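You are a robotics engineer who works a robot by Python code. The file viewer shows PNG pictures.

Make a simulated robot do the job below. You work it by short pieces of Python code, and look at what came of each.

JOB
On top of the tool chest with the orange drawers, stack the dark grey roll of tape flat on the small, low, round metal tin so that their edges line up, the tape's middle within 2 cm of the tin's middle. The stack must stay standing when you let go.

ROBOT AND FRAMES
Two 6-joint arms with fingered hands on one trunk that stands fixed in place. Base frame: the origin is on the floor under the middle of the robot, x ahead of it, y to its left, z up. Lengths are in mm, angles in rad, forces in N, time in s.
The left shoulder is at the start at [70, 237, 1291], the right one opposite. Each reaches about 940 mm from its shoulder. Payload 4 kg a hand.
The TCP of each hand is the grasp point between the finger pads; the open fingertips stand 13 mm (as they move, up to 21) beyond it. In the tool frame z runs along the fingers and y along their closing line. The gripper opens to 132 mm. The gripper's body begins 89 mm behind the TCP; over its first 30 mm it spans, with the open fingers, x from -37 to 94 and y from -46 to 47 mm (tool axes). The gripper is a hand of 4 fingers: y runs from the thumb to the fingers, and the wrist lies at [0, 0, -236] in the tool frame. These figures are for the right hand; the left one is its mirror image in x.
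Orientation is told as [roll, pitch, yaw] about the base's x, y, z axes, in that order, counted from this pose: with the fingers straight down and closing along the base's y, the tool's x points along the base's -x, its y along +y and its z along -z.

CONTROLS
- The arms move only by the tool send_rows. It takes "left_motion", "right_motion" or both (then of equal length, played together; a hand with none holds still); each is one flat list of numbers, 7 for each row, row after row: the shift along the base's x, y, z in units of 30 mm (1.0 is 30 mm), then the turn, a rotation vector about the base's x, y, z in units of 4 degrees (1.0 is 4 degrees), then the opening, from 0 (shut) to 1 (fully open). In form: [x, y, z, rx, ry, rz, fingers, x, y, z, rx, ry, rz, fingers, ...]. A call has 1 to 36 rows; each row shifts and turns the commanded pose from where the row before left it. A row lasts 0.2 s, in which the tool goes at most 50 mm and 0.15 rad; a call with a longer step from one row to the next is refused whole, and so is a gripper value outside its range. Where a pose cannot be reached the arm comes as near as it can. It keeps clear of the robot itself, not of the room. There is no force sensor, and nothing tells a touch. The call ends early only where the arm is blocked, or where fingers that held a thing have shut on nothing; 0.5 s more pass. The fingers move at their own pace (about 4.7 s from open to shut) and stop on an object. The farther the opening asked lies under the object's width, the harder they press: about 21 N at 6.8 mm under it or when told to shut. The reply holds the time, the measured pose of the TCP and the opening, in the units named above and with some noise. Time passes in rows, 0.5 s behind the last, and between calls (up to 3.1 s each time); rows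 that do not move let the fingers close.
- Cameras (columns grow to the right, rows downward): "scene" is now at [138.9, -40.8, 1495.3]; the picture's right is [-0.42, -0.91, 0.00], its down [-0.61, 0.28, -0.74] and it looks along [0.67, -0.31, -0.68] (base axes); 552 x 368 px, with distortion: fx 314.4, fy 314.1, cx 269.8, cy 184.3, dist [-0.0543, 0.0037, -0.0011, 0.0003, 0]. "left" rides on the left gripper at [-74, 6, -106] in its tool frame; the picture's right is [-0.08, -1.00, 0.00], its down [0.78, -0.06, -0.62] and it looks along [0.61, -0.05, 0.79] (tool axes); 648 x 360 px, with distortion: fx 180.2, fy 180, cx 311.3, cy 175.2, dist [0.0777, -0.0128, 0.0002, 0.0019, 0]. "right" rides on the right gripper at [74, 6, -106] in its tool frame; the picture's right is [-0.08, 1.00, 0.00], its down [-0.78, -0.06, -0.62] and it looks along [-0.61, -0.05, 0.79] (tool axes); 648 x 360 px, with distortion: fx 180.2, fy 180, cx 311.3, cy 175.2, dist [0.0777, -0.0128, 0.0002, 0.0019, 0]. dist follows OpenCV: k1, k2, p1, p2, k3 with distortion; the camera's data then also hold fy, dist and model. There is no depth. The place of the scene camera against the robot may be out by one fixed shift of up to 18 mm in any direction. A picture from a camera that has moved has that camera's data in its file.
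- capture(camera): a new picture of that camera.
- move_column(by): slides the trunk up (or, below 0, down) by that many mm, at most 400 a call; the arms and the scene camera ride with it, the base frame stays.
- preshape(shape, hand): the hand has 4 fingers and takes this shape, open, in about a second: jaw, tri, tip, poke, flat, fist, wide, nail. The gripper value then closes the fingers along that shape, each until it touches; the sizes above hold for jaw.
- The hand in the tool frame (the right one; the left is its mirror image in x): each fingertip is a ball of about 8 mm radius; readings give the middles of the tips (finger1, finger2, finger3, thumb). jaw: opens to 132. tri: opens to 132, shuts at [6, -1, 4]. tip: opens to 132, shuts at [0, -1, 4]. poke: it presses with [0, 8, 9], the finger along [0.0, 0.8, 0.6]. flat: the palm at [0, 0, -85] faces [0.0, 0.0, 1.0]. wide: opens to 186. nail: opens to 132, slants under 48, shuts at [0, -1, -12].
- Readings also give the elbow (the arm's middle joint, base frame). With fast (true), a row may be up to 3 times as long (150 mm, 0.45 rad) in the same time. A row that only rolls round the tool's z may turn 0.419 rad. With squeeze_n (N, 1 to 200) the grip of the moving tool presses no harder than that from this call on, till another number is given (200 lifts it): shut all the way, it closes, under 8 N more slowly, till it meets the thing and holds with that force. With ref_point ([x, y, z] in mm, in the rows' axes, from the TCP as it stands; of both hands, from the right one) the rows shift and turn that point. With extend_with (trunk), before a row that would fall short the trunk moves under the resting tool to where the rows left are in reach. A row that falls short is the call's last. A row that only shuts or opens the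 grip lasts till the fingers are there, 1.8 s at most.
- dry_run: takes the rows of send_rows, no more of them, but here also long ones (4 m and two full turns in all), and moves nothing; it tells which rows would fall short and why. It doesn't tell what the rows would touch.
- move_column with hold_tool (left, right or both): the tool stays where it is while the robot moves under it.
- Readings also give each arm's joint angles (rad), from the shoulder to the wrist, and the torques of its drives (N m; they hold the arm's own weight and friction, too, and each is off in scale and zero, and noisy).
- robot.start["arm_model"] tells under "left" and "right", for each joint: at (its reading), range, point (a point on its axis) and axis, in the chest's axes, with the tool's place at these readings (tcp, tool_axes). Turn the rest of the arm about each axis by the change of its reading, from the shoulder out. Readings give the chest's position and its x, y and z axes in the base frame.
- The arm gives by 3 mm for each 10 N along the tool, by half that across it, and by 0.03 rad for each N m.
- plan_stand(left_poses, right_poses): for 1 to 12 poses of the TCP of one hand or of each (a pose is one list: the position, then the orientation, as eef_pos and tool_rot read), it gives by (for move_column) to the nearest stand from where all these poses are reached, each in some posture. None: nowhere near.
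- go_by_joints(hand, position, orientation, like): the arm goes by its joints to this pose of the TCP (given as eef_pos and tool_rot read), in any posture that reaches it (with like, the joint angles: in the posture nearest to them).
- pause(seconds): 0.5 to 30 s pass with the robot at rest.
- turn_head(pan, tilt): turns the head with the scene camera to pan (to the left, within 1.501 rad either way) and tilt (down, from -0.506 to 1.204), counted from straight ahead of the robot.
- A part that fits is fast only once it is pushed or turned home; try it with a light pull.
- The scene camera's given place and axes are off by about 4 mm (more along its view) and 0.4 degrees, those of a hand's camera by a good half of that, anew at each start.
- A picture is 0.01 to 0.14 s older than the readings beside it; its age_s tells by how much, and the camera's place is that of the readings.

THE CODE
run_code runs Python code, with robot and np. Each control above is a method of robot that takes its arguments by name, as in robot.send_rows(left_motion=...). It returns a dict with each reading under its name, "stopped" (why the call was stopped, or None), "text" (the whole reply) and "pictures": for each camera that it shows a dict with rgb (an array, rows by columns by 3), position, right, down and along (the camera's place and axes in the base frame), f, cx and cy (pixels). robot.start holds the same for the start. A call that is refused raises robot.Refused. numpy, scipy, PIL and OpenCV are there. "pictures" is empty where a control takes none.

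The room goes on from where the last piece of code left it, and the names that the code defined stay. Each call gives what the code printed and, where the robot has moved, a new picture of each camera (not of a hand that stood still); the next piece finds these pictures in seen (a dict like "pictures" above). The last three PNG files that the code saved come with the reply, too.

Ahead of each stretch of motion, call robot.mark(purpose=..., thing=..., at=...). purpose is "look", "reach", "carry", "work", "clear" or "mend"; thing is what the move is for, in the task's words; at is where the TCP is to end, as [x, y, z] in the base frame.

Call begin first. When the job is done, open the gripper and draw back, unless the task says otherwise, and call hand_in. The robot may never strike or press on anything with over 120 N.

Request:
begin()

```text
The code runs in /workdir/runs/start0.
time_s: 0.0
left_eef_pos: [699.0, 236.3, 964.2]
left_tool_rot: [-0.001, 0.0, 0.0]
left_opening: 131.7
left_shape: jaw
left_fingertips: [[-22.8, 74.3, 5.1], [0.6, 74.2, 5.5], [23.1, 74.2, 5.0], [0.1, -75.8, 4.2]]
left_joint angles: [0.911, 0.0, 0.0, 1.065, 0.0, -1.976, 1.571]
left_joint torques: [23.54, 0.27, 0.84, 7.77, 0.13, -0.05, 0.01]
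left_elbow: [371.0, 240.5, 1096.9]
right_eef_pos: [406.0, -442.5, 1169.4]
right_tool_rot: [0.001, 0.001, -0.001]
right_opening: 131.9
right_shape: jaw
right_fingertips: [[23.3, 74.3, 5.7], [-0.1, 73.9, 5.3], [-23.4, 74.9, 4.8], [0.2, -75.1, 3.8]]
right_joint angles: [0.103, 1.939, 0.0, 2.075, -1.197, 1.487, 2.042]
right_joint torques: [7.91, 17.31, -1.58, -3.78, 0.13, -0.09, 0.29]
right_elbow: [86.2, -570.2, 1424.9]
trunk travel left (down, up): [-774.0, 166.0]
chest position: [0.3, -1.3, 1291.7]
chest axes: [[1.0, 0.0001, -0.0003], [-0.0001, 1.0, 0.0001], [0.0003, -0.0001, 1.0]]
head pan, tilt: [-0.431, 0.744]
at 0 s; pictures: scene, right, left
```

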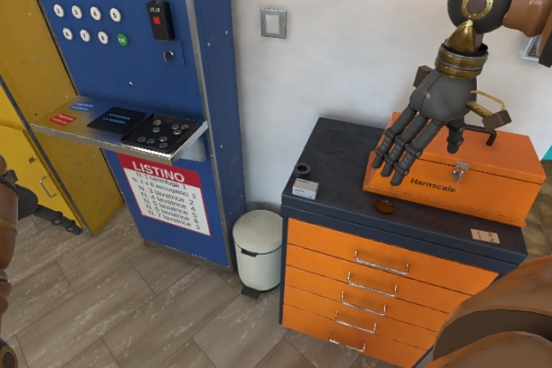

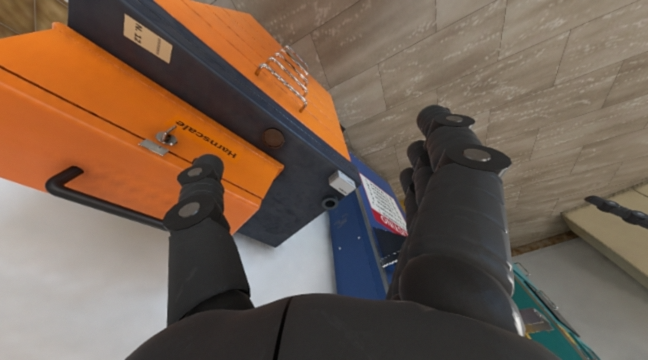

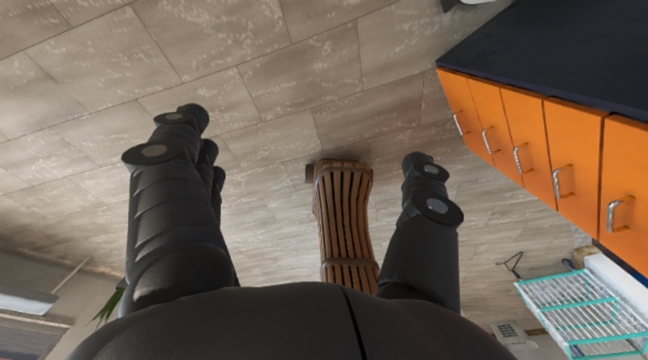

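```python
import cv2, json
from PIL import Image
print(robot.start.keys())
P=robot.start['pictures']
for k,p in P.items():
    print(k,{a:b for a,b in p.items() if a!='rgb'})
print(robot.start['arm_model'])
def crop(p,box,s,name):
    im=Image.fromarray(p['rgb']).crop(box); im=im.resize((im.width*s,im.height*s),Image.BICUBIC); im.save(name)
crop(P['scene'],(270,130,420,230),8,'a.png')
crop(P['right'],(240,110,380,230),8,'b.png')
```

```text
dict_keys(['stopped', 'text', 'time_s', 'left_eef_pos', 'left_tool_rot', 'left_opening', 'left_shape', 'left_fingertips', 'left_joint angles', 'left_joint torques', 'left_elbow', 'right_eef_pos', 'right_tool_rot', 'right_opening', 'right_shape', 'right_fingertips', 'right_joint angles', 'right_joint torques', 'right_elbow', 'trunk travel left (down, up)', 'chest position', 'chest axes', 'head pan, tilt', 'pictures', 'arm_model'])
scene {'position': array([ 138.9,  -40.8, 1495.3]), 'right': array([-4.179e-01, -9.085e-01,  1.000e-04]), 'down': array([-0.615 ,  0.2828, -0.7361]), 'along': array([ 0.6687, -0.3076, -0.6769]), 'f': 314.4, 'cx': 269.8, 'cy': 184.3, 'fy': 314.1, 'dist': array([-0.0543,  0.0037, -0.0011,  0.0003,  0.    ]), 'model': 'radial', 'age_s': 0.039}
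right {'position': array([ 329.6, -438. , 1273.5]), 'right': array([7.980e-02, 9.968e-01, 3.000e-04]), 'down': array([ 0.785 , -0.0629,  0.6164]), 'along': array([ 0.6145, -0.0489, -0.7875]), 'f': 180.2, 'cx': 311.3, 'cy': 175.2, 'fy': 180.0, 'dist': array([ 0.0777, -0.0128,  0.0002,  0.0019,  0.    ]), 'model': 'radial', 'age_s': 0.032}
left {'position': array([ 773.2,  242.5, 1071.5]), 'right': array([ 0.0772, -0.997 , -0.0023]), 'down': array([-0.7859, -0.0623,  0.6151]), 'along': array([-0.6135, -0.0456, -0.7884]), 'f': 180.2, 'cx': 311.3, 'cy': 175.2, 'fy': 180.0, 'dist': array([ 0.0777, -0.0128,  0.0002,  0.0019,  0.    ]), 'model': 'radial', 'age_s': 0.039}
{'left': {'at': [0.91124, -0.00017, 0.0, 1.06448, -0.00052, -1.97554, 1.57027], 'range': [[-1.15192, 2.96706], [-0.40143, 2.56563], [0.0, 0.0], [0.03491, 2.51327], [-2.86234, 2.86234], [-2.00713, 2.00713], [-3.00197, 3.00197]], 'point': [[69.6, 163.9, 0.3], [69.6, 236.8, 0.3], [154.6, 236.8, -65.6], [372.0, 236.7, -194.6], [484.8, 236.7, -180.2], [698.3, 236.7, -88.7], [698.3, 236.7, -143.7]], 'axis': [[0.0, -1.0, 0.0001], [0.6126, 0.0001, 0.7904], [0.0, 0.0, 0.0], [-0.0001, -1.0, 0.0002], [-0.919, 0.0001, -0.3942], [0.0, -1.0, -0.0003], [-0.0004, -0.0003, 1.0]], 'slides': [False, False, False, False, False, False, False], 'tcp': [698.4, 236.8, -325.0], 'tool_axes': [[-1.0, 0.0004, -0.0004], [0.0004, 1.0, 0.0003], [0.0004, 0.0003, -1.0]]}, 'right': {'at': [0.10332, 1.93958, 0.0, 2.07589, -1.19712, 1.4872, 2.04134], 'range': [[-1.15192, 2.96706], [-0.40143, 2.56563], [0.0, 0.0], [0.03491, 2.51327], [-2.86234, 2.86234], [-2.00713, 2.00713], [-3.00197, 3.00197]], 'point': [[69.6, -163.7, 0.3], [69.6, -236.6, 0.3], [65.6, -336.9, 38.9], [87.3, -570.9, 132.1], [198.5, -547.1, 134.4], [404.8, -442.2, 115.1], [404.9,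 -442.2, 60.1]], 'axis': [[0.0, -1.0, 0.0001], [-0.9946, 0.0, -0.1035], [0.0, 0.0, 0.0], [-0.0965, 0.3606, 0.9277], [0.8885, 0.4514, -0.083], [-0.453, 0.8915, -0.0002], [0.0006, 0.0001, -1.0]], 'slides': [False, False, False, False, False, False, False], 'tcp': [405.0, -442.2, -121.3], 'tool_axes': [[-1.0, 0.0004, -0.0006], [0.0004, 1.0, 0.0001], [0.0006, 0.0001, -1.0]]}}
at 0 s; pictures: a.png, b.png
```

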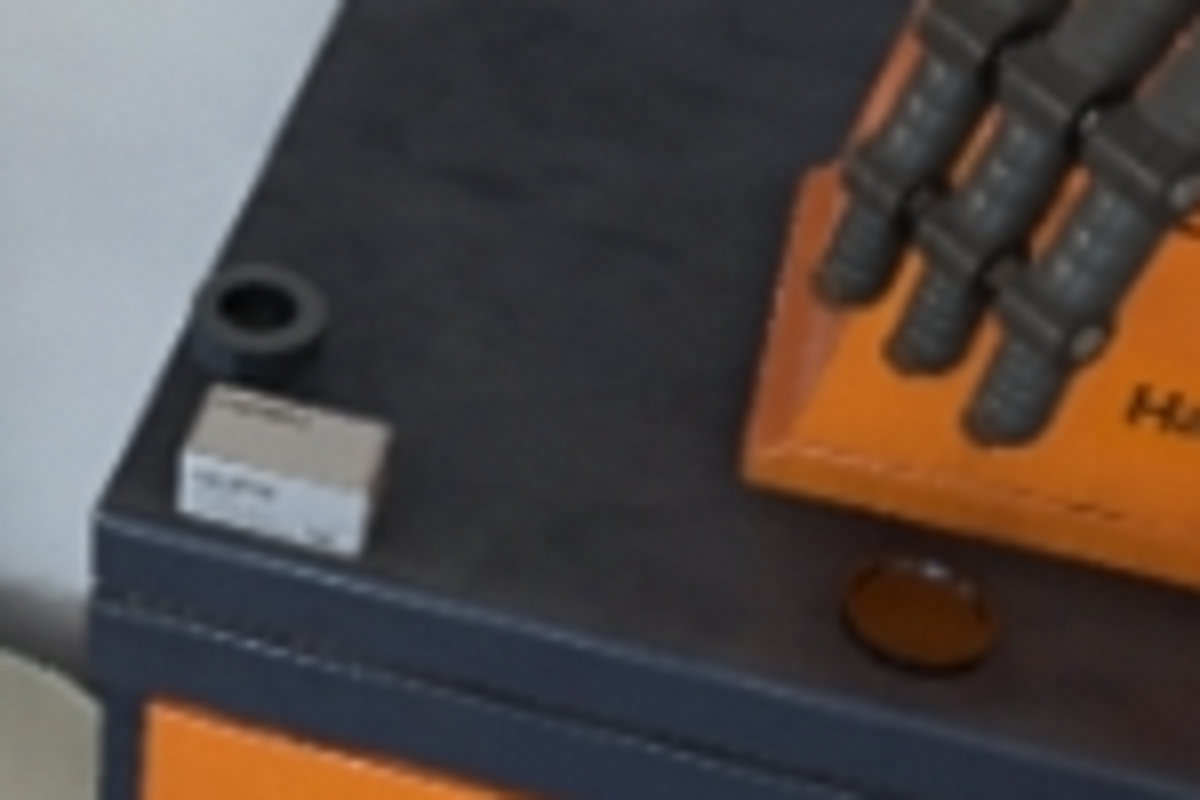

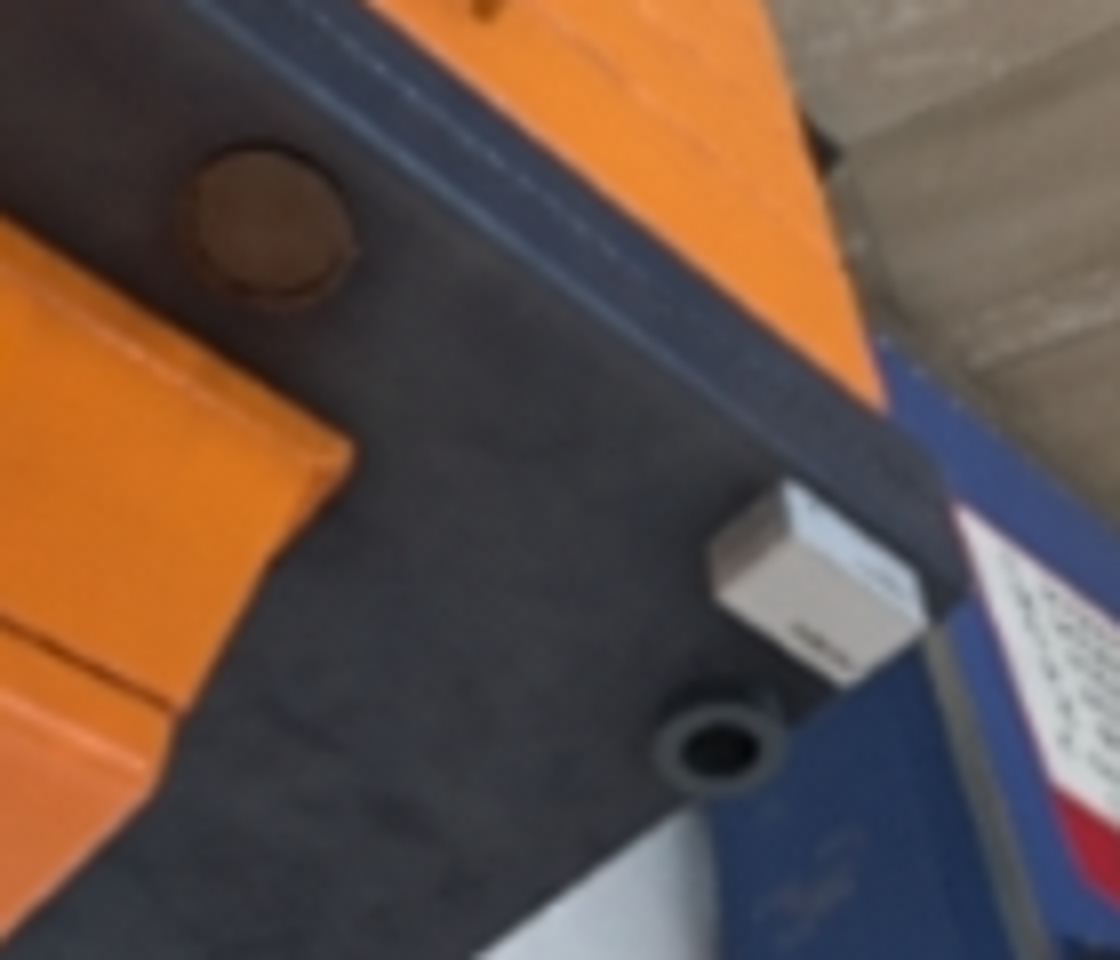

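```python
def ray(p,uv):
    K=np.array([[p['f'],0,p['cx']],[0,p['fy'],p['cy']],[0,0,1]])
    n=cv2.undistortPointsIter(np.array([[uv]],float),K,np.array(p['dist'],float),None,None,(3,100,1e-9))[0,0]
    d=n[0]*np.array(p['right'])+n[1]*np.array(p['down'])+np.array(p['along'])
    return np.array(p['position'],float),d/np.linalg.norm(d)
def tri(*obs):
    A=np.zeros((3,3));b=np.zeros(3);R=[ray(p,uv) for p,uv in obs]
    for o,d in R:
        M=np.eye(3)-np.outer(d,d);A+=M;b+=M@o
    x=np.linalg.solve(A,b)
    return x.round(1),[round(np.linalg.norm(np.cross(x-o,d)),1) for o,d in R]
def onz(p,uv,z):
    o,d=ray(p,uv);return (o+d*(z-o[2])/d[2]).round(1)
def proj(p,X):
    X=np.atleast_2d(np.array(X,float))-p['position']
    c=np.stack([X@p['right'],X@p['down'],X@p['along']],1)
    K=np.array([[p['f'],0,p['cx']],[0,p['fy'],p['cy']],[0,0,1]])
    return cv2.projectPoints(c,np.zeros(3),np.zeros(3),K,np.array(p['dist'],float))[0][:,0]
S=P['scene'];R=P['right']
a=lambda x,y:(270+(x+.5)/8-.5,130+(y+.5)/8-.5)
b=lambda x,y:(240+(x+.5)/8-.5,110+(y+.5)/8-.5)
for n,s,r in [('tape',(258,305),(720,748)),('tin',(922,618),(265,222)),('chest corner',(97,513),(930,612)),('toolbox corner',(745,478),(355,447)),('box top FR',(372,490),(785,535)),('box top BR',(390,427),(714,592)),('box top BL',(215,384),(843,688)),('box top FL',(181,452),(924,622)),('box bot FR',(360,556),(785,480))]:
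    print(n,tri((S,a(*s)),(R,b(*r))))
crop(S,(0,0,552,368),3,'a.png');crop(R,(0,0,648,360),3,'b.png')
```

```text
tape (array([ 729.3, -416. ,  912.3]), [np.float64(8.0), np.float64(8.0)])
tin (array([ 504.8, -533.7,  916.4]), [np.float64(6.1), np.float64(6.1)])
chest corner (array([ 696.5, -335.4,  875.2]), [np.float64(4.0), np.float64(4.0)])
toolbox corner (array([ 584.8, -524.9,  910.6]), [np.float64(6.4), np.float64(6.4)])
box top FR (array([ 616.1, -394.8,  929.1]), [np.float64(6.8), np.float64(6.8)])
box top BR (array([ 640.9, -416.9,  926.5]), [np.float64(7.7), np.float64(7.7)])
box top BL (array([ 686.9, -374.7,  925.4]), [np.float64(6.6), np.float64(6.6)])
box top FL (array([ 661.2, -348.9,  924.3]), [np.float64(7.7), np.float64(7.7)])
box bot FR (array([ 613.7, -391.7,  903.1]), [np.float64(6.3), np.float64(6.3)])
at 0 s; pictures: a.png, b.png
```

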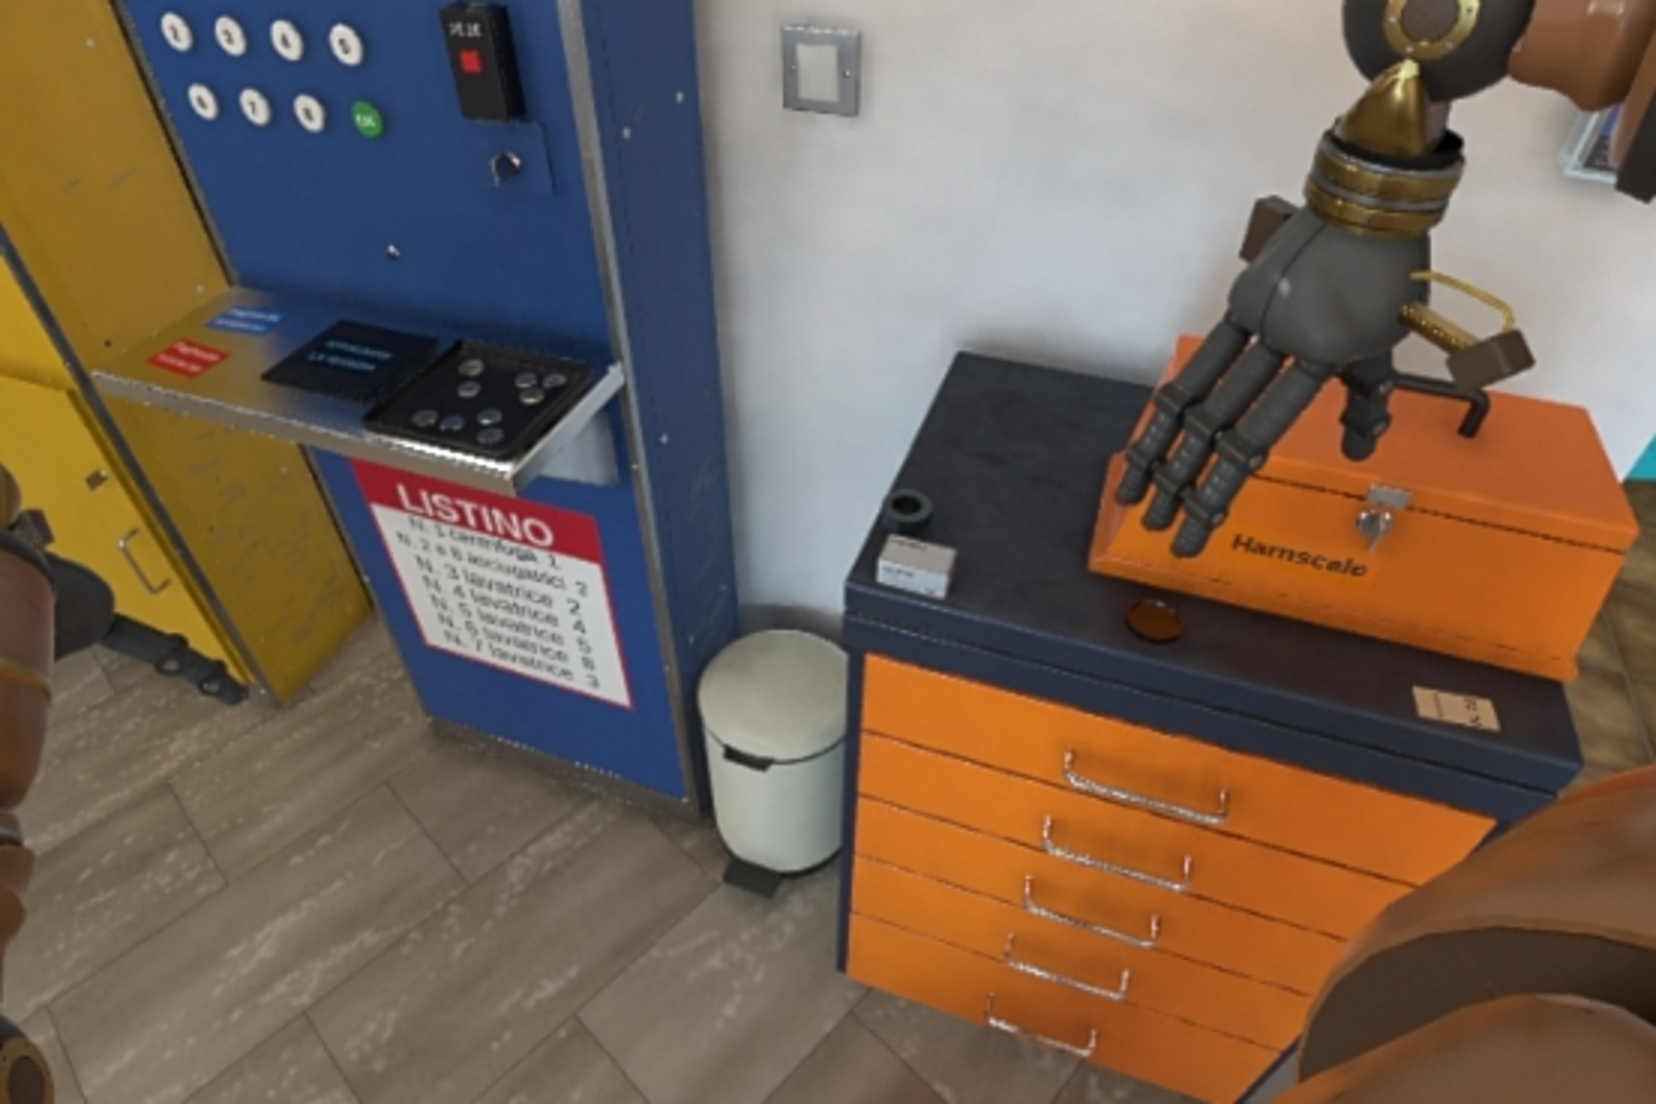

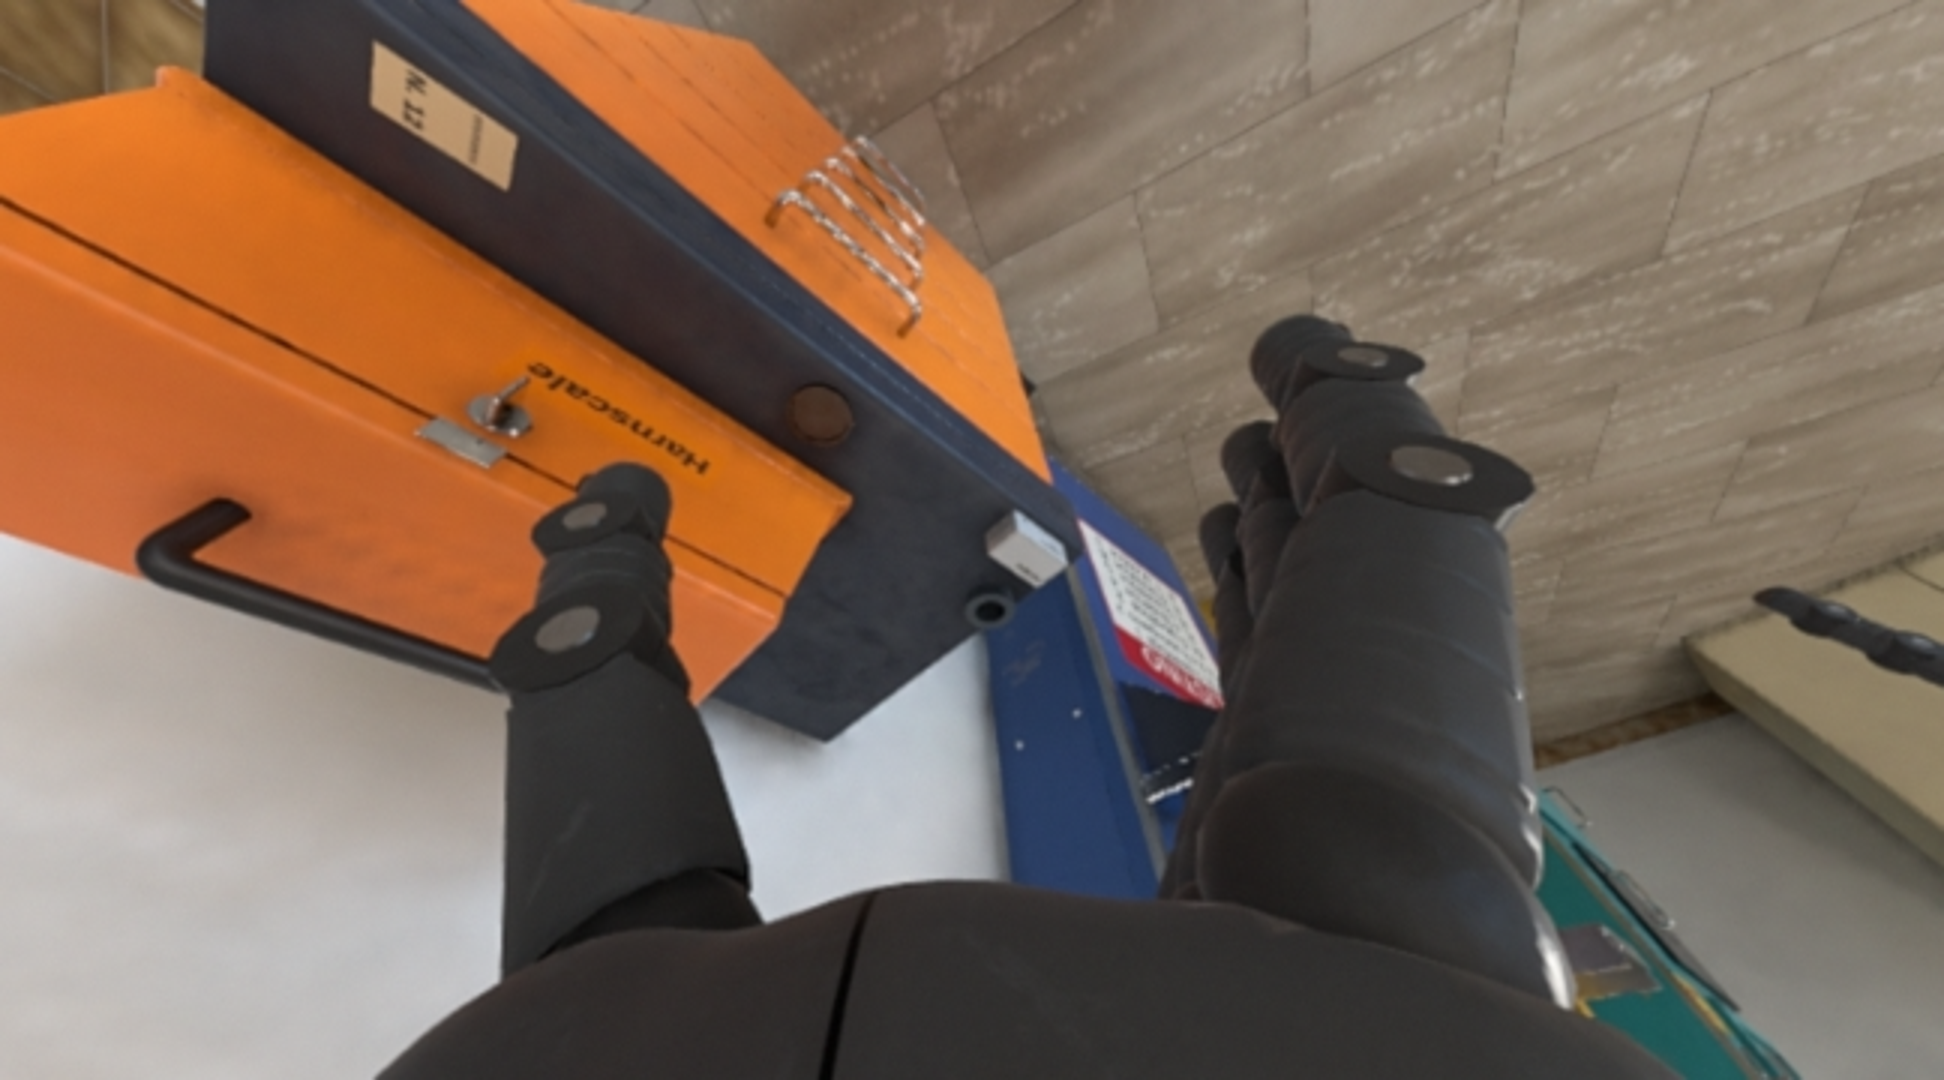

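```python
from scipy.spatial.transform import Rotation as Rot
R0=np.diag([-1.,1,-1])
def Rt(rpy): return Rot.from_euler('xyz',rpy).as_matrix()@R0
def avg(cam,n=8):
    ps=[robot.capture(camera=cam)['pictures'][cam] for i in range(n)]
    p=dict(ps[0]);p['rgbf']=np.mean([q['rgb'].astype(float) for q in ps],0);p['rgb']=p['rgbf'].round().astype(np.uint8)
    for k in ['position','right','down','along']: p[k]=np.mean([q[k] for q in ps],0)
    return p
S0=avg('scene');R0p=avg('right');L0=avg('left')
print(S0['position'],R0p['position'],R0p['along'],L0['position'])
st=robot.start
def tips(st,h): return np.array(st[h+'_eef_pos'])+np.array(st[h+'_fingertips'])@Rt(st[h+'_tool_rot']).T
def show(p,box,s,name,pts=None,gamma=1,lines=None):
    im=np.array(Image.fromarray(p['rgb']).crop(box)).astype(np.float32)
    im=cv2.resize(im,None,fx=s,fy=s,interpolation=cv2.INTER_CUBIC)
    im=(255*(np.clip(im,0,255)/255)**gamma).astype(np.uint8)
    f=lambda u:(int(round((u[0]-box[0]+.5)*s-.5)),int(round((u[1]-box[1]+.5)*s-.5)))
    if pts is not None:
        for u in proj(p,pts): cv2.circle(im,f(u),3,(0,255,0),-1)
    if lines is not None:
        for L in lines:
            cv2.polylines(im,[np.array([f(u) for u in proj(p,L)],np.int32)],False,(0,255,0),1,cv2.LINE_AA)
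    Image.fromarray(im).save(name)
show(S0,(360,110,480,200),10,'a.png',tips(st,'right'),.7)
show(S0,(0,170,120,260),10,'b.png',tips(st,'left'),.7)
show(L0,(400,0,648,180),5,'c.png',None,.7)
print(tips(st,'right'),proj(S0,tips(st,'right')),proj(S0,tips(st,'left')))
```

```text
[ 138.9  -40.8 1495.3] [ 329.6 -438.  1273.5] [ 0.6145 -0.0489 -0.7875] [ 773.2  242.5 1071.5]
[[ 382.76870326 -368.17106869 1163.79760565]
 [ 406.16867906 -368.59486868 1164.17380525]
 [ 429.47015626 -367.61867016 1164.65150475]
 [ 405.72102895 -517.59592103 1165.52510385]] [[394.65143821 185.17557102]
 [385.1360314  175.9999287 ]
 [375.5305885  167.56382525]
 [450.89776841 152.57771518]] [[  7.00502309 247.30628179]
 [  5.63838614 255.75996726]
 [  3.99022055 264.02971699]
 [ 79.89583594 232.63123814]]
at 0 s; pictures: a.png, b.png, c.png
```

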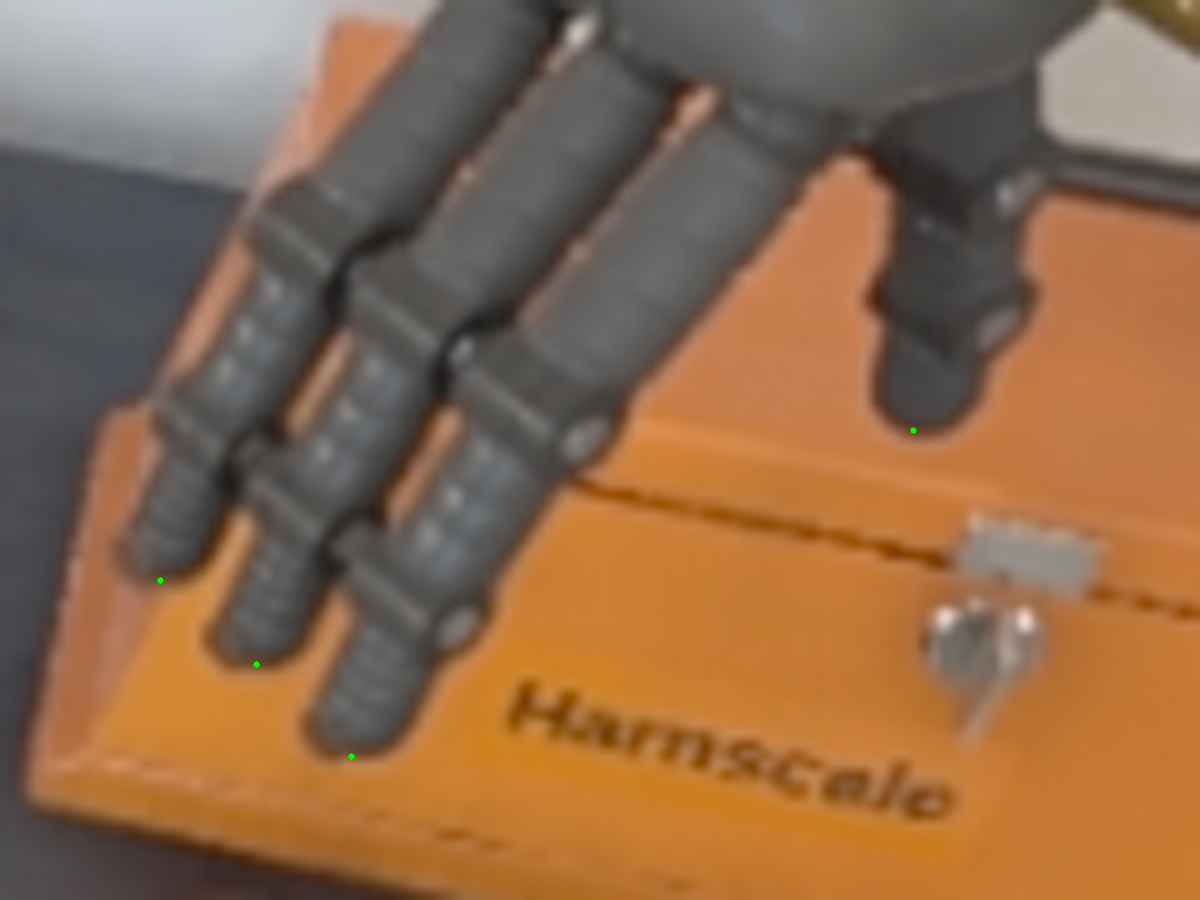

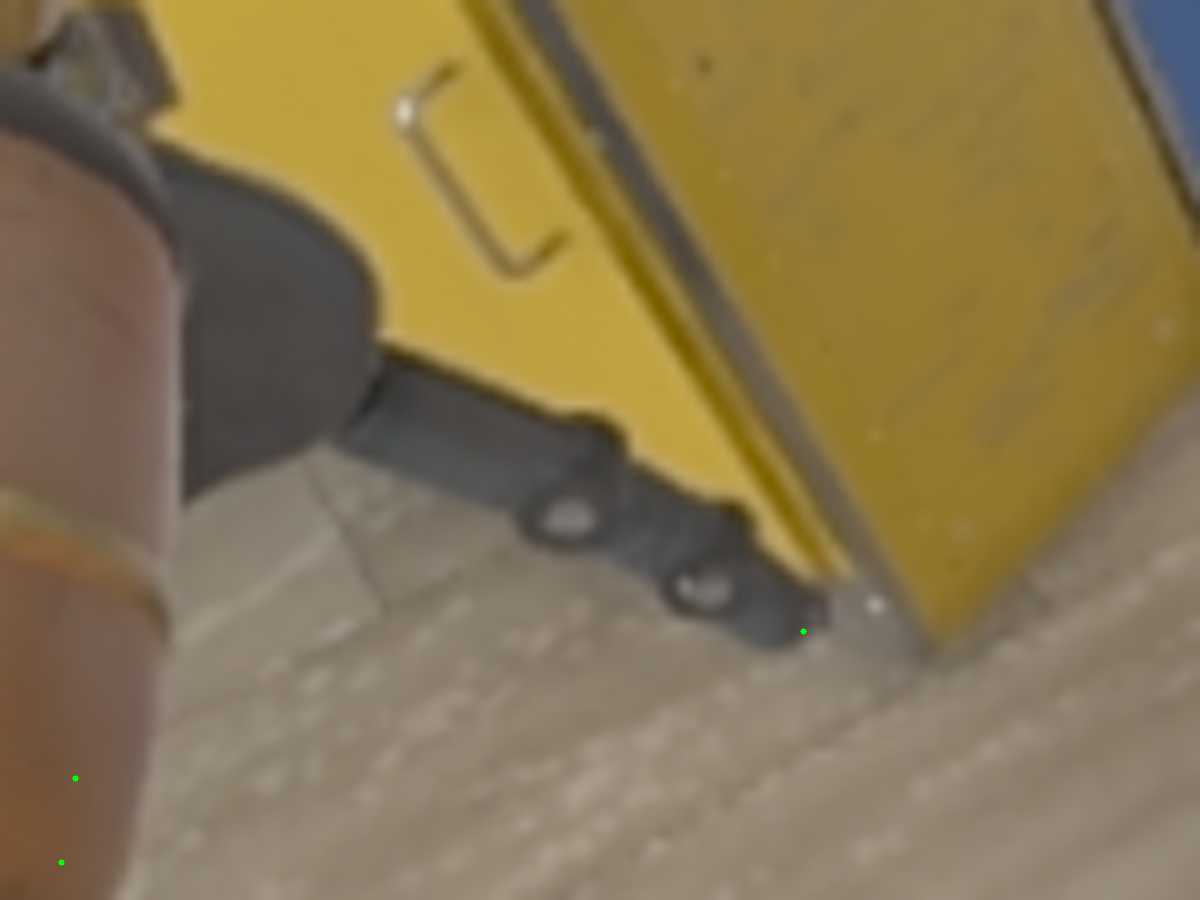

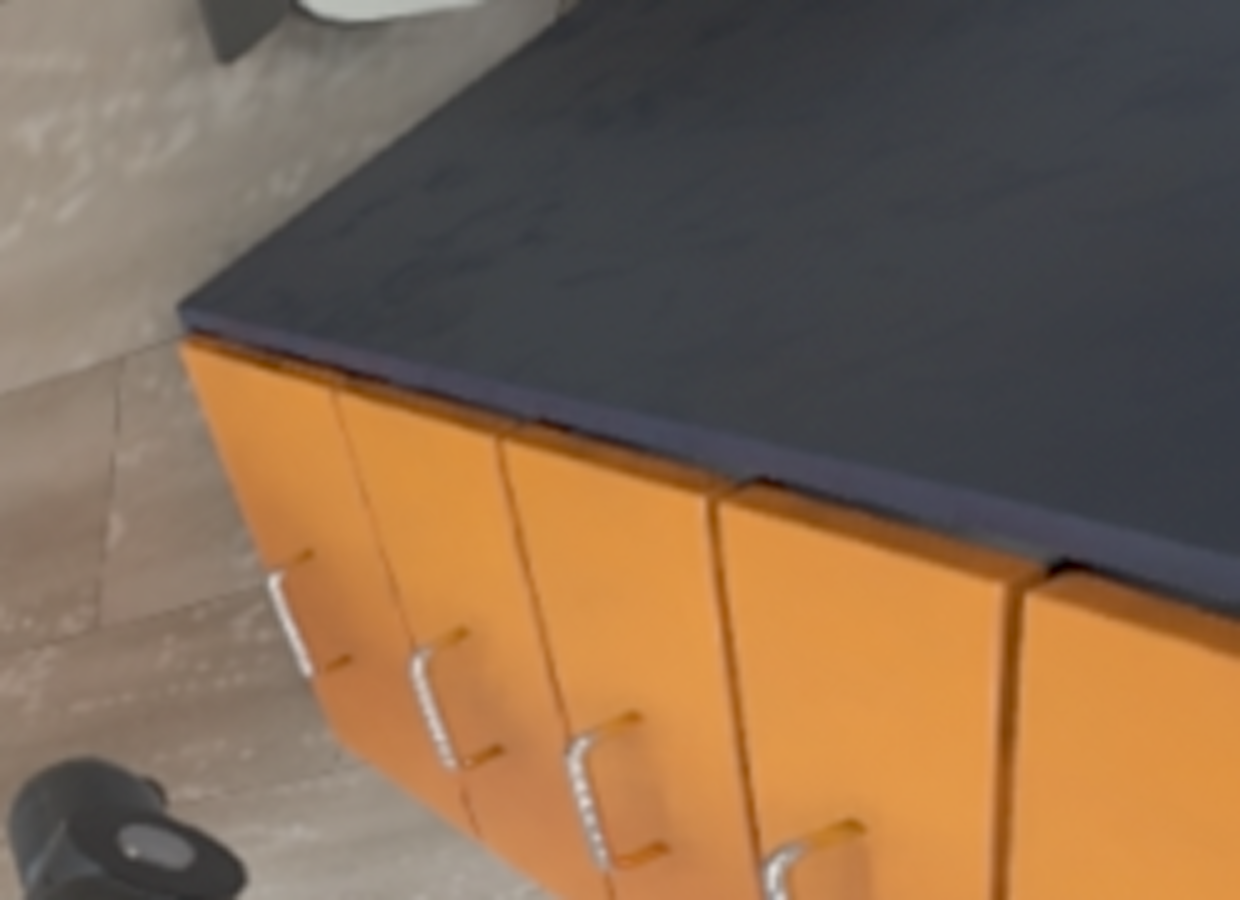

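```python
show(S0,(275,150,335,210),16,'a.png',None,.6)
show(S0,(350,110,552,270),6,'b.png',None,.7)
show(R0p,(0,0,300,260),5,'c.png',None,.7)
```

```text
at 0 s; pictures: a.png, b.png, c.png
```

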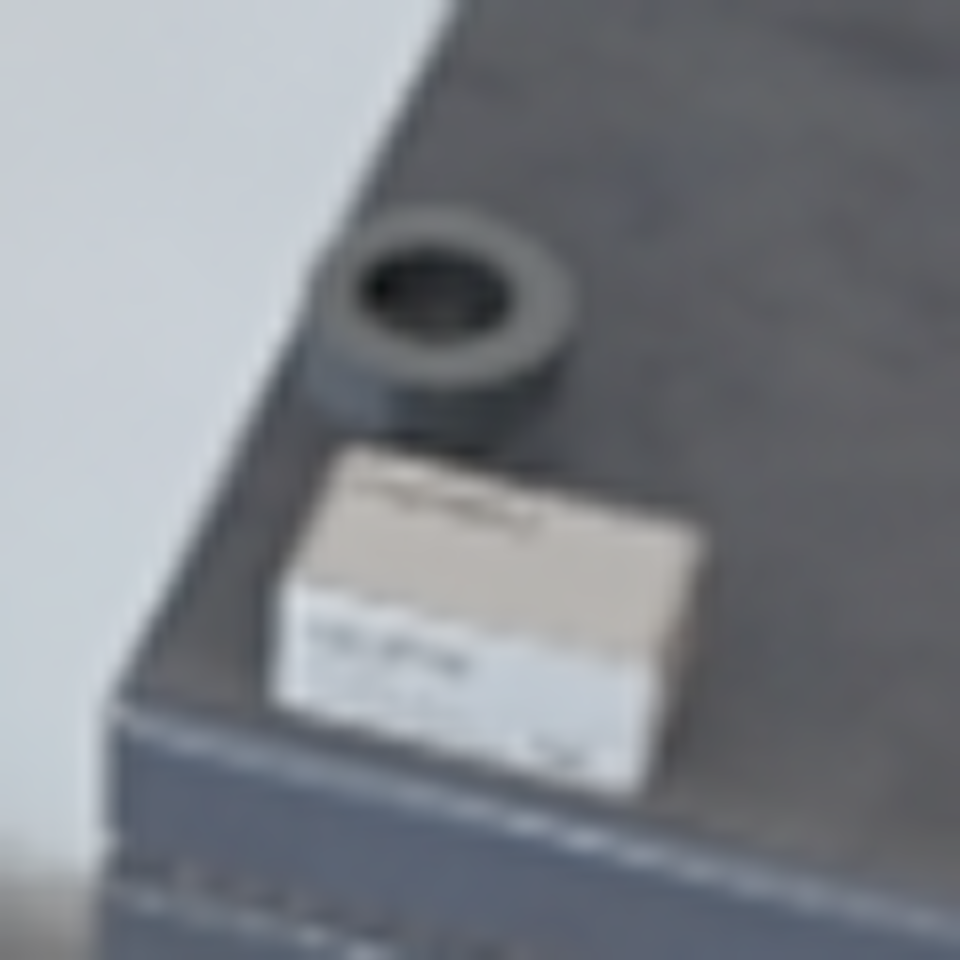

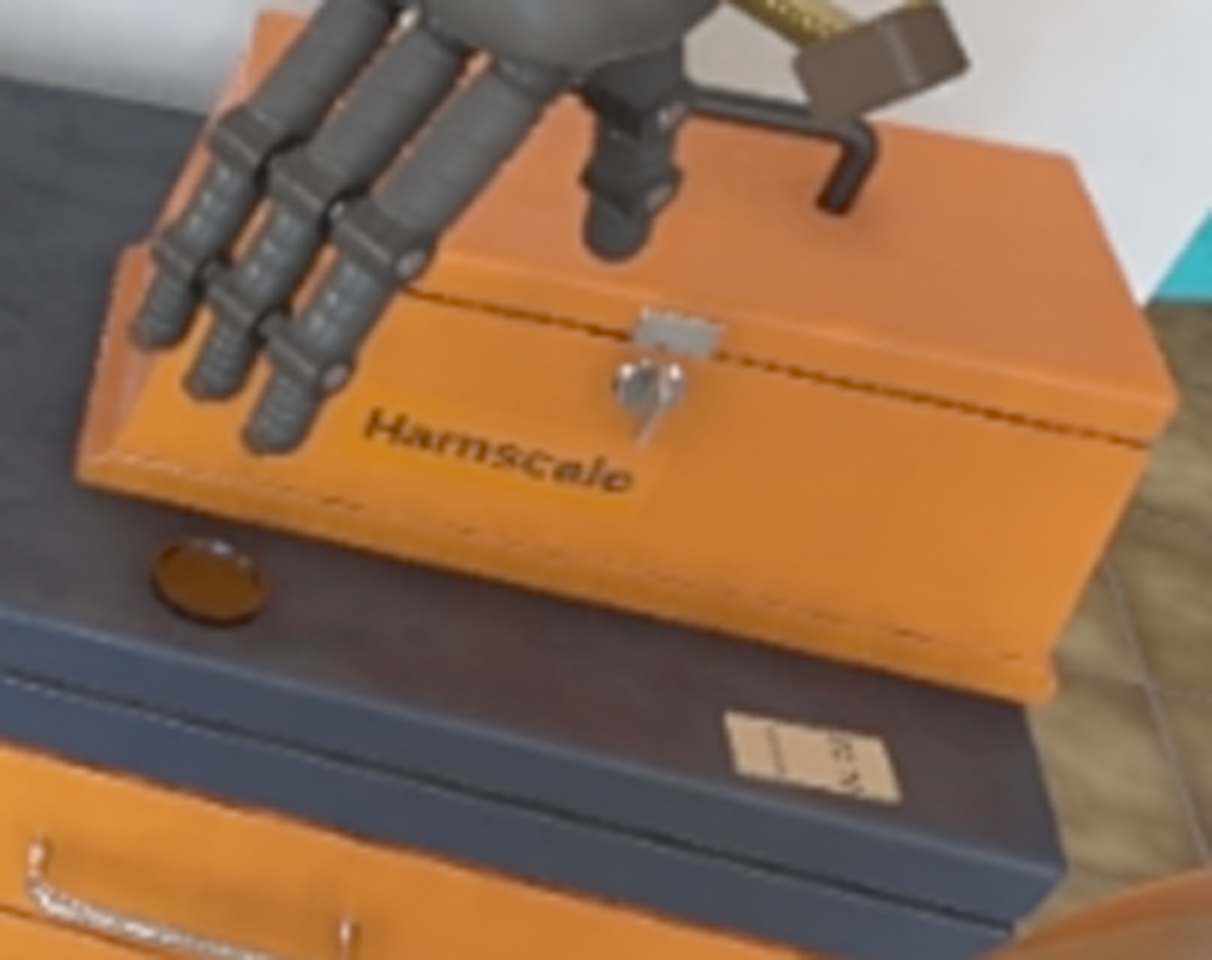

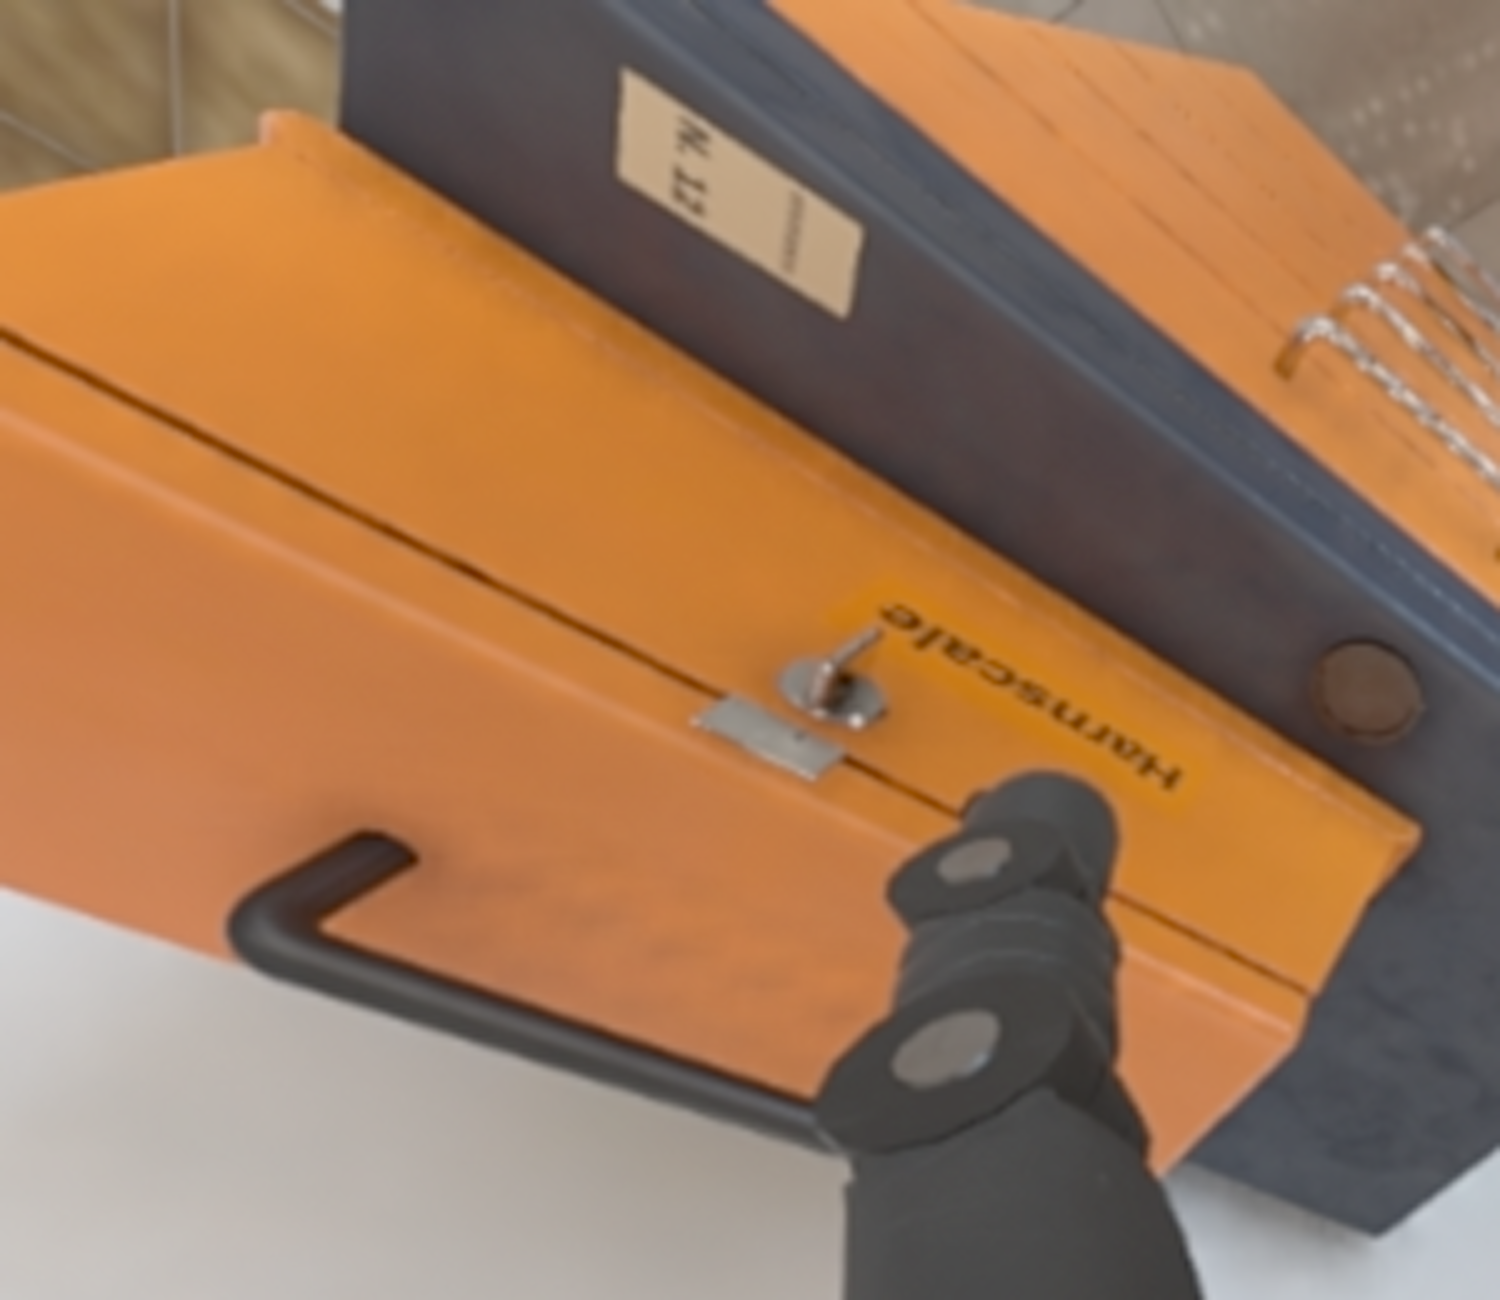

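```python
from scipy.optimize import least_squares
def cv(x0,y0,s): return lambda x,y:(x0+(x+.5)/s-.5,y0+(y+.5)/s-.5)
sa=cv(275,150,16);sb=cv(350,110,6);rc=cv(0,0,5);s3=cv(0,0,3);sf=cv(360,110,10);sl=cv(0,170,10)
obs={
'st1':(sb(724,711),rc(847,319),1),'st2':(sb(883,737),rc(615,177),1),'st3':(sb(902,803),rc(624,65),1),'st4':(sb(736,775),rc(864,229),1),
'chestBL':(s3(959,350),rc(1377,1237),1),
'latchTL':(sb(642,308),rc(817,780),0),'latchTR':(sb(723,322),rc(692,722),0),
'handle':(sb(832,203),rc(383,850),0),'key':(sb(640,440),rc(880,630),0),
'tape':(sa(443,292),b(720,748),0),'tin':(sb(211,579),rc(1367,692),0),
'bFR':(sa(660,660),b(785,535),0),'bBR':(sa(703,527),b(714,592),0),'bBL':(sa(348,445),b(843,688),0),'bFL':(sa(283,575),b(924,622),0),'bFRb':(sa(640,795),b(785,480),1),
'tbL':(sb(78,484),b(352,440),1),
'drawerTL':(s3(866,654),b(888,412),0),
}
ft=[(tips(st,'right')[0],sf(358,713)),(tips(st,'right')[1],sf(260,625)),(tips(st,'right')[2],sf(166,542)),(tips(st,'right')[3],sf(926,388)),(tips(st,'left')[3],sl(785,612))]
def adj(p,t,r):
    q=dict(p);M=Rot.from_rotvec(r).as_matrix()
    q['position']=p['position']+t
    for k in ['right','down','along']: q[k]=M@p[k]
    return q
names=list(obs)
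x0=np.r_[np.zeros(12),895,np.concatenate([tri((S0,obs[n][0]),(R0p,obs[n][1]))[0] for n in names])]
def res(x):
    s=adj(S0,x[:3],x[3:6]);r=adj(R0p,x[6:9],x[9:12]);X=x[13:].reshape(-1,3)
    o=[x[:3]/10,x[3:6]/.005,x[6:9]/2,x[9:12]/.004]
    for n,Y in zip(names,X):
        o+= [(proj(s,Y)[0]-obs[n][0])/.5,(proj(r,Y)[0]-obs[n][1])/.5]
        if obs[n][2]: o.append([(Y[2]-x[12])/.7])
    for Y,u in ft: o.append((proj(s,Y)[0]-u)/1.)
    return np.concatenate(o)
so=least_squares(res,x0,x_scale='jac');x=so.x
np.set_printoptions(suppress=True,precision=3)
print(so.cost,x[:13],np.sqrt(np.diag(np.linalg.inv(so.jac.T@so.jac)))[:13])
for n,Y in zip(names,x[13:].reshape(-1,3)): print(n,Y.round(1))
Sc=adj(S0,x[:3],x[3:6]);Rc=adj(R0p,x[6:9],x[9:12]);zt=x[12]
print('front edge',onz(Sc,sa(115,700),zt),onz(Sc,sb(1063,865),zt))
print('toolbox base',onz(Rc,rc(1420,825),zt),onz(Rc,rc(340,130),zt),onz(Sc,sb(1025,705),zt))
```

```text
8.80588559068402 [  0.963   0.708  -6.195   0.002   0.004  -0.005   3.264   0.367   2.27
  -0.     -0.005   0.002 897.638] [1.999 2.775 2.107 0.003 0.003 0.003 1.448 1.836 1.561 0.003 0.003 0.003
 3.618]
st1 [ 366.2 -687.2  897.7]
st2 [ 327.1 -735.9  897.7]
st3 [ 302.3 -714.1  897.6]
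st4 [ 342.4 -666.7  897.5]
chestBL [ 971.1 -626.   897.6]
latchTL [ 458.9 -657.4 1050.9]
latchTR [ 437.6 -674.6 1054.2]
handle [ 467.9 -773.7 1060. ]
key [ 433.4 -651.5 1006.9]
tape [ 725.4 -414.7  914.3]
tin [ 512.1 -537.5  905.5]
bFR [ 618.3 -393.8  925.5]
bBR [ 641.1 -416.1  925.9]
bBL [ 686.4 -373.5  925.2]
bFL [ 660.9 -348.1  924.6]
bFRb [ 616.7 -391.2  897.7]
tbL [ 590.5 -528.5  897.6]
drawerTL [ 657.4 -339.7  805.8]
front edge [ 672.5 -323.3  897.6] [ 253.3 -746.3  897.6]
toolbox base [ 591.2 -528.4  897.6] [ 312.7 -808.4  897.6] [ 311.9 -807.9  897.6]
at 0 s; pictures: none, as the robot has not moved
```

```python
U=np.array([1,1,0])/2**.5;N=np.array([1,-1,0])/2**.5;Z=np.array([0,0,1.])
def ori(yaw,tilt=0): # tilt>0: wrist leans to the robot
    return Rot.from_euler('z',yaw,degrees=True)*Rot.from_euler('y',-tilt,degrees=True)
def path_rows(st,ctrl,rot,g0,g1,n):
    from math import comb
    C=np.array([st['right_eef_pos']]+[list(c) for c in ctrl],float);m=len(C)-1
    t=np.linspace(0,1,400);B=sum(comb(m,i)*((1-t)**(m-i)*t**i)[:,None]*C[i] for i in range(m+1))
    L=np.r_[0,np.cumsum(np.linalg.norm(np.diff(B,axis=0),axis=1))]
    s=np.linspace(0,1,n+1);s=.25*s+.75*(3*s**2-2*s**3)
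    Pp=np.stack([np.interp(s*L[-1],L,B[:,k]) for k in range(3)],1)
    rv=(rot*Rot.from_euler('xyz',st['right_tool_rot']).inv()).as_rotvec() if rot is not None else np.zeros(3)
    rows=[np.r_[(Pp[i+1]-Pp[i])/30,np.degrees(rv)*(s[i+1]-s[i])/4,g0+(g1-g0)*(i+1)/n] for i in range(n)]
    return [float(v) for v in np.concatenate(rows)]
print(ori(-45,5).as_matrix()@R0)
for tl in [0,4,8]:
    rows=path_rows(st,[[725,-415,1100],[725,-415,920]],ori(-45,tl),1,.57,20)
    print(tl,robot.dry_run(right_motion=rows)['text'])
show(S0,(390,0,552,140),7,'a.png',None,.7)
```

```text
[[-0.704  0.707  0.062]
 [ 0.704  0.707 -0.062]
 [-0.087  0.    -0.996]]
0 right hand would fall short: row 8, 9, 10, 11, 12, 13, 14, 15, 16, 18 (row 8: joint 2 at its end (1 is at the shoulder); short by 16.0 mm and 0.035 rad; another posture of the arm reaches the last pose; with extend_with the robot looks for a place from which the rows are in reach)
right fingertips at the last pose, as now bent (base frame): [[760.0, -346.0, 915.0], [777.0, -362.0, 915.0], [793.0, -379.0, 915.0], [671.0, -468.0, 916.0]]
4 right hand would fall short: row 8, 9, 10, 11, 12, 13, 14, 15, 16, 18 (row 8: joint 2 at its end (1 is at the shoulder); short by 14.0 mm and 0.017 rad; another posture of the arm reaches the last pose; with extend_with the robot looks for a place from which the rows are in reach)
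right fingertips at the last pose, as now bent (base frame): [[761.0, -346.0, 914.0], [777.0, -363.0, 915.0], [793.0, -379.0, 917.0], [671.0, -468.0, 916.0]]
8 right hand would fall short: row 8, 9, 10, 11, 12, 13, 14, 15, 16, 18 (row 8: joint 2 at its end (1 is at the shoulder); short by 11.0 mm and 0.017 rad; another posture of the arm reaches the last pose; with extend_with the robot looks for a place from which the rows are in reach)
right fingertips at the last pose, as now bent (base frame): [[761.0, -347.0, 912.0], [777.0, -363.0, 915.0], [793.0, -379.0, 918.0], [672.0, -468.0, 916.0]]
at 0 s; pictures: scene, a.png
```

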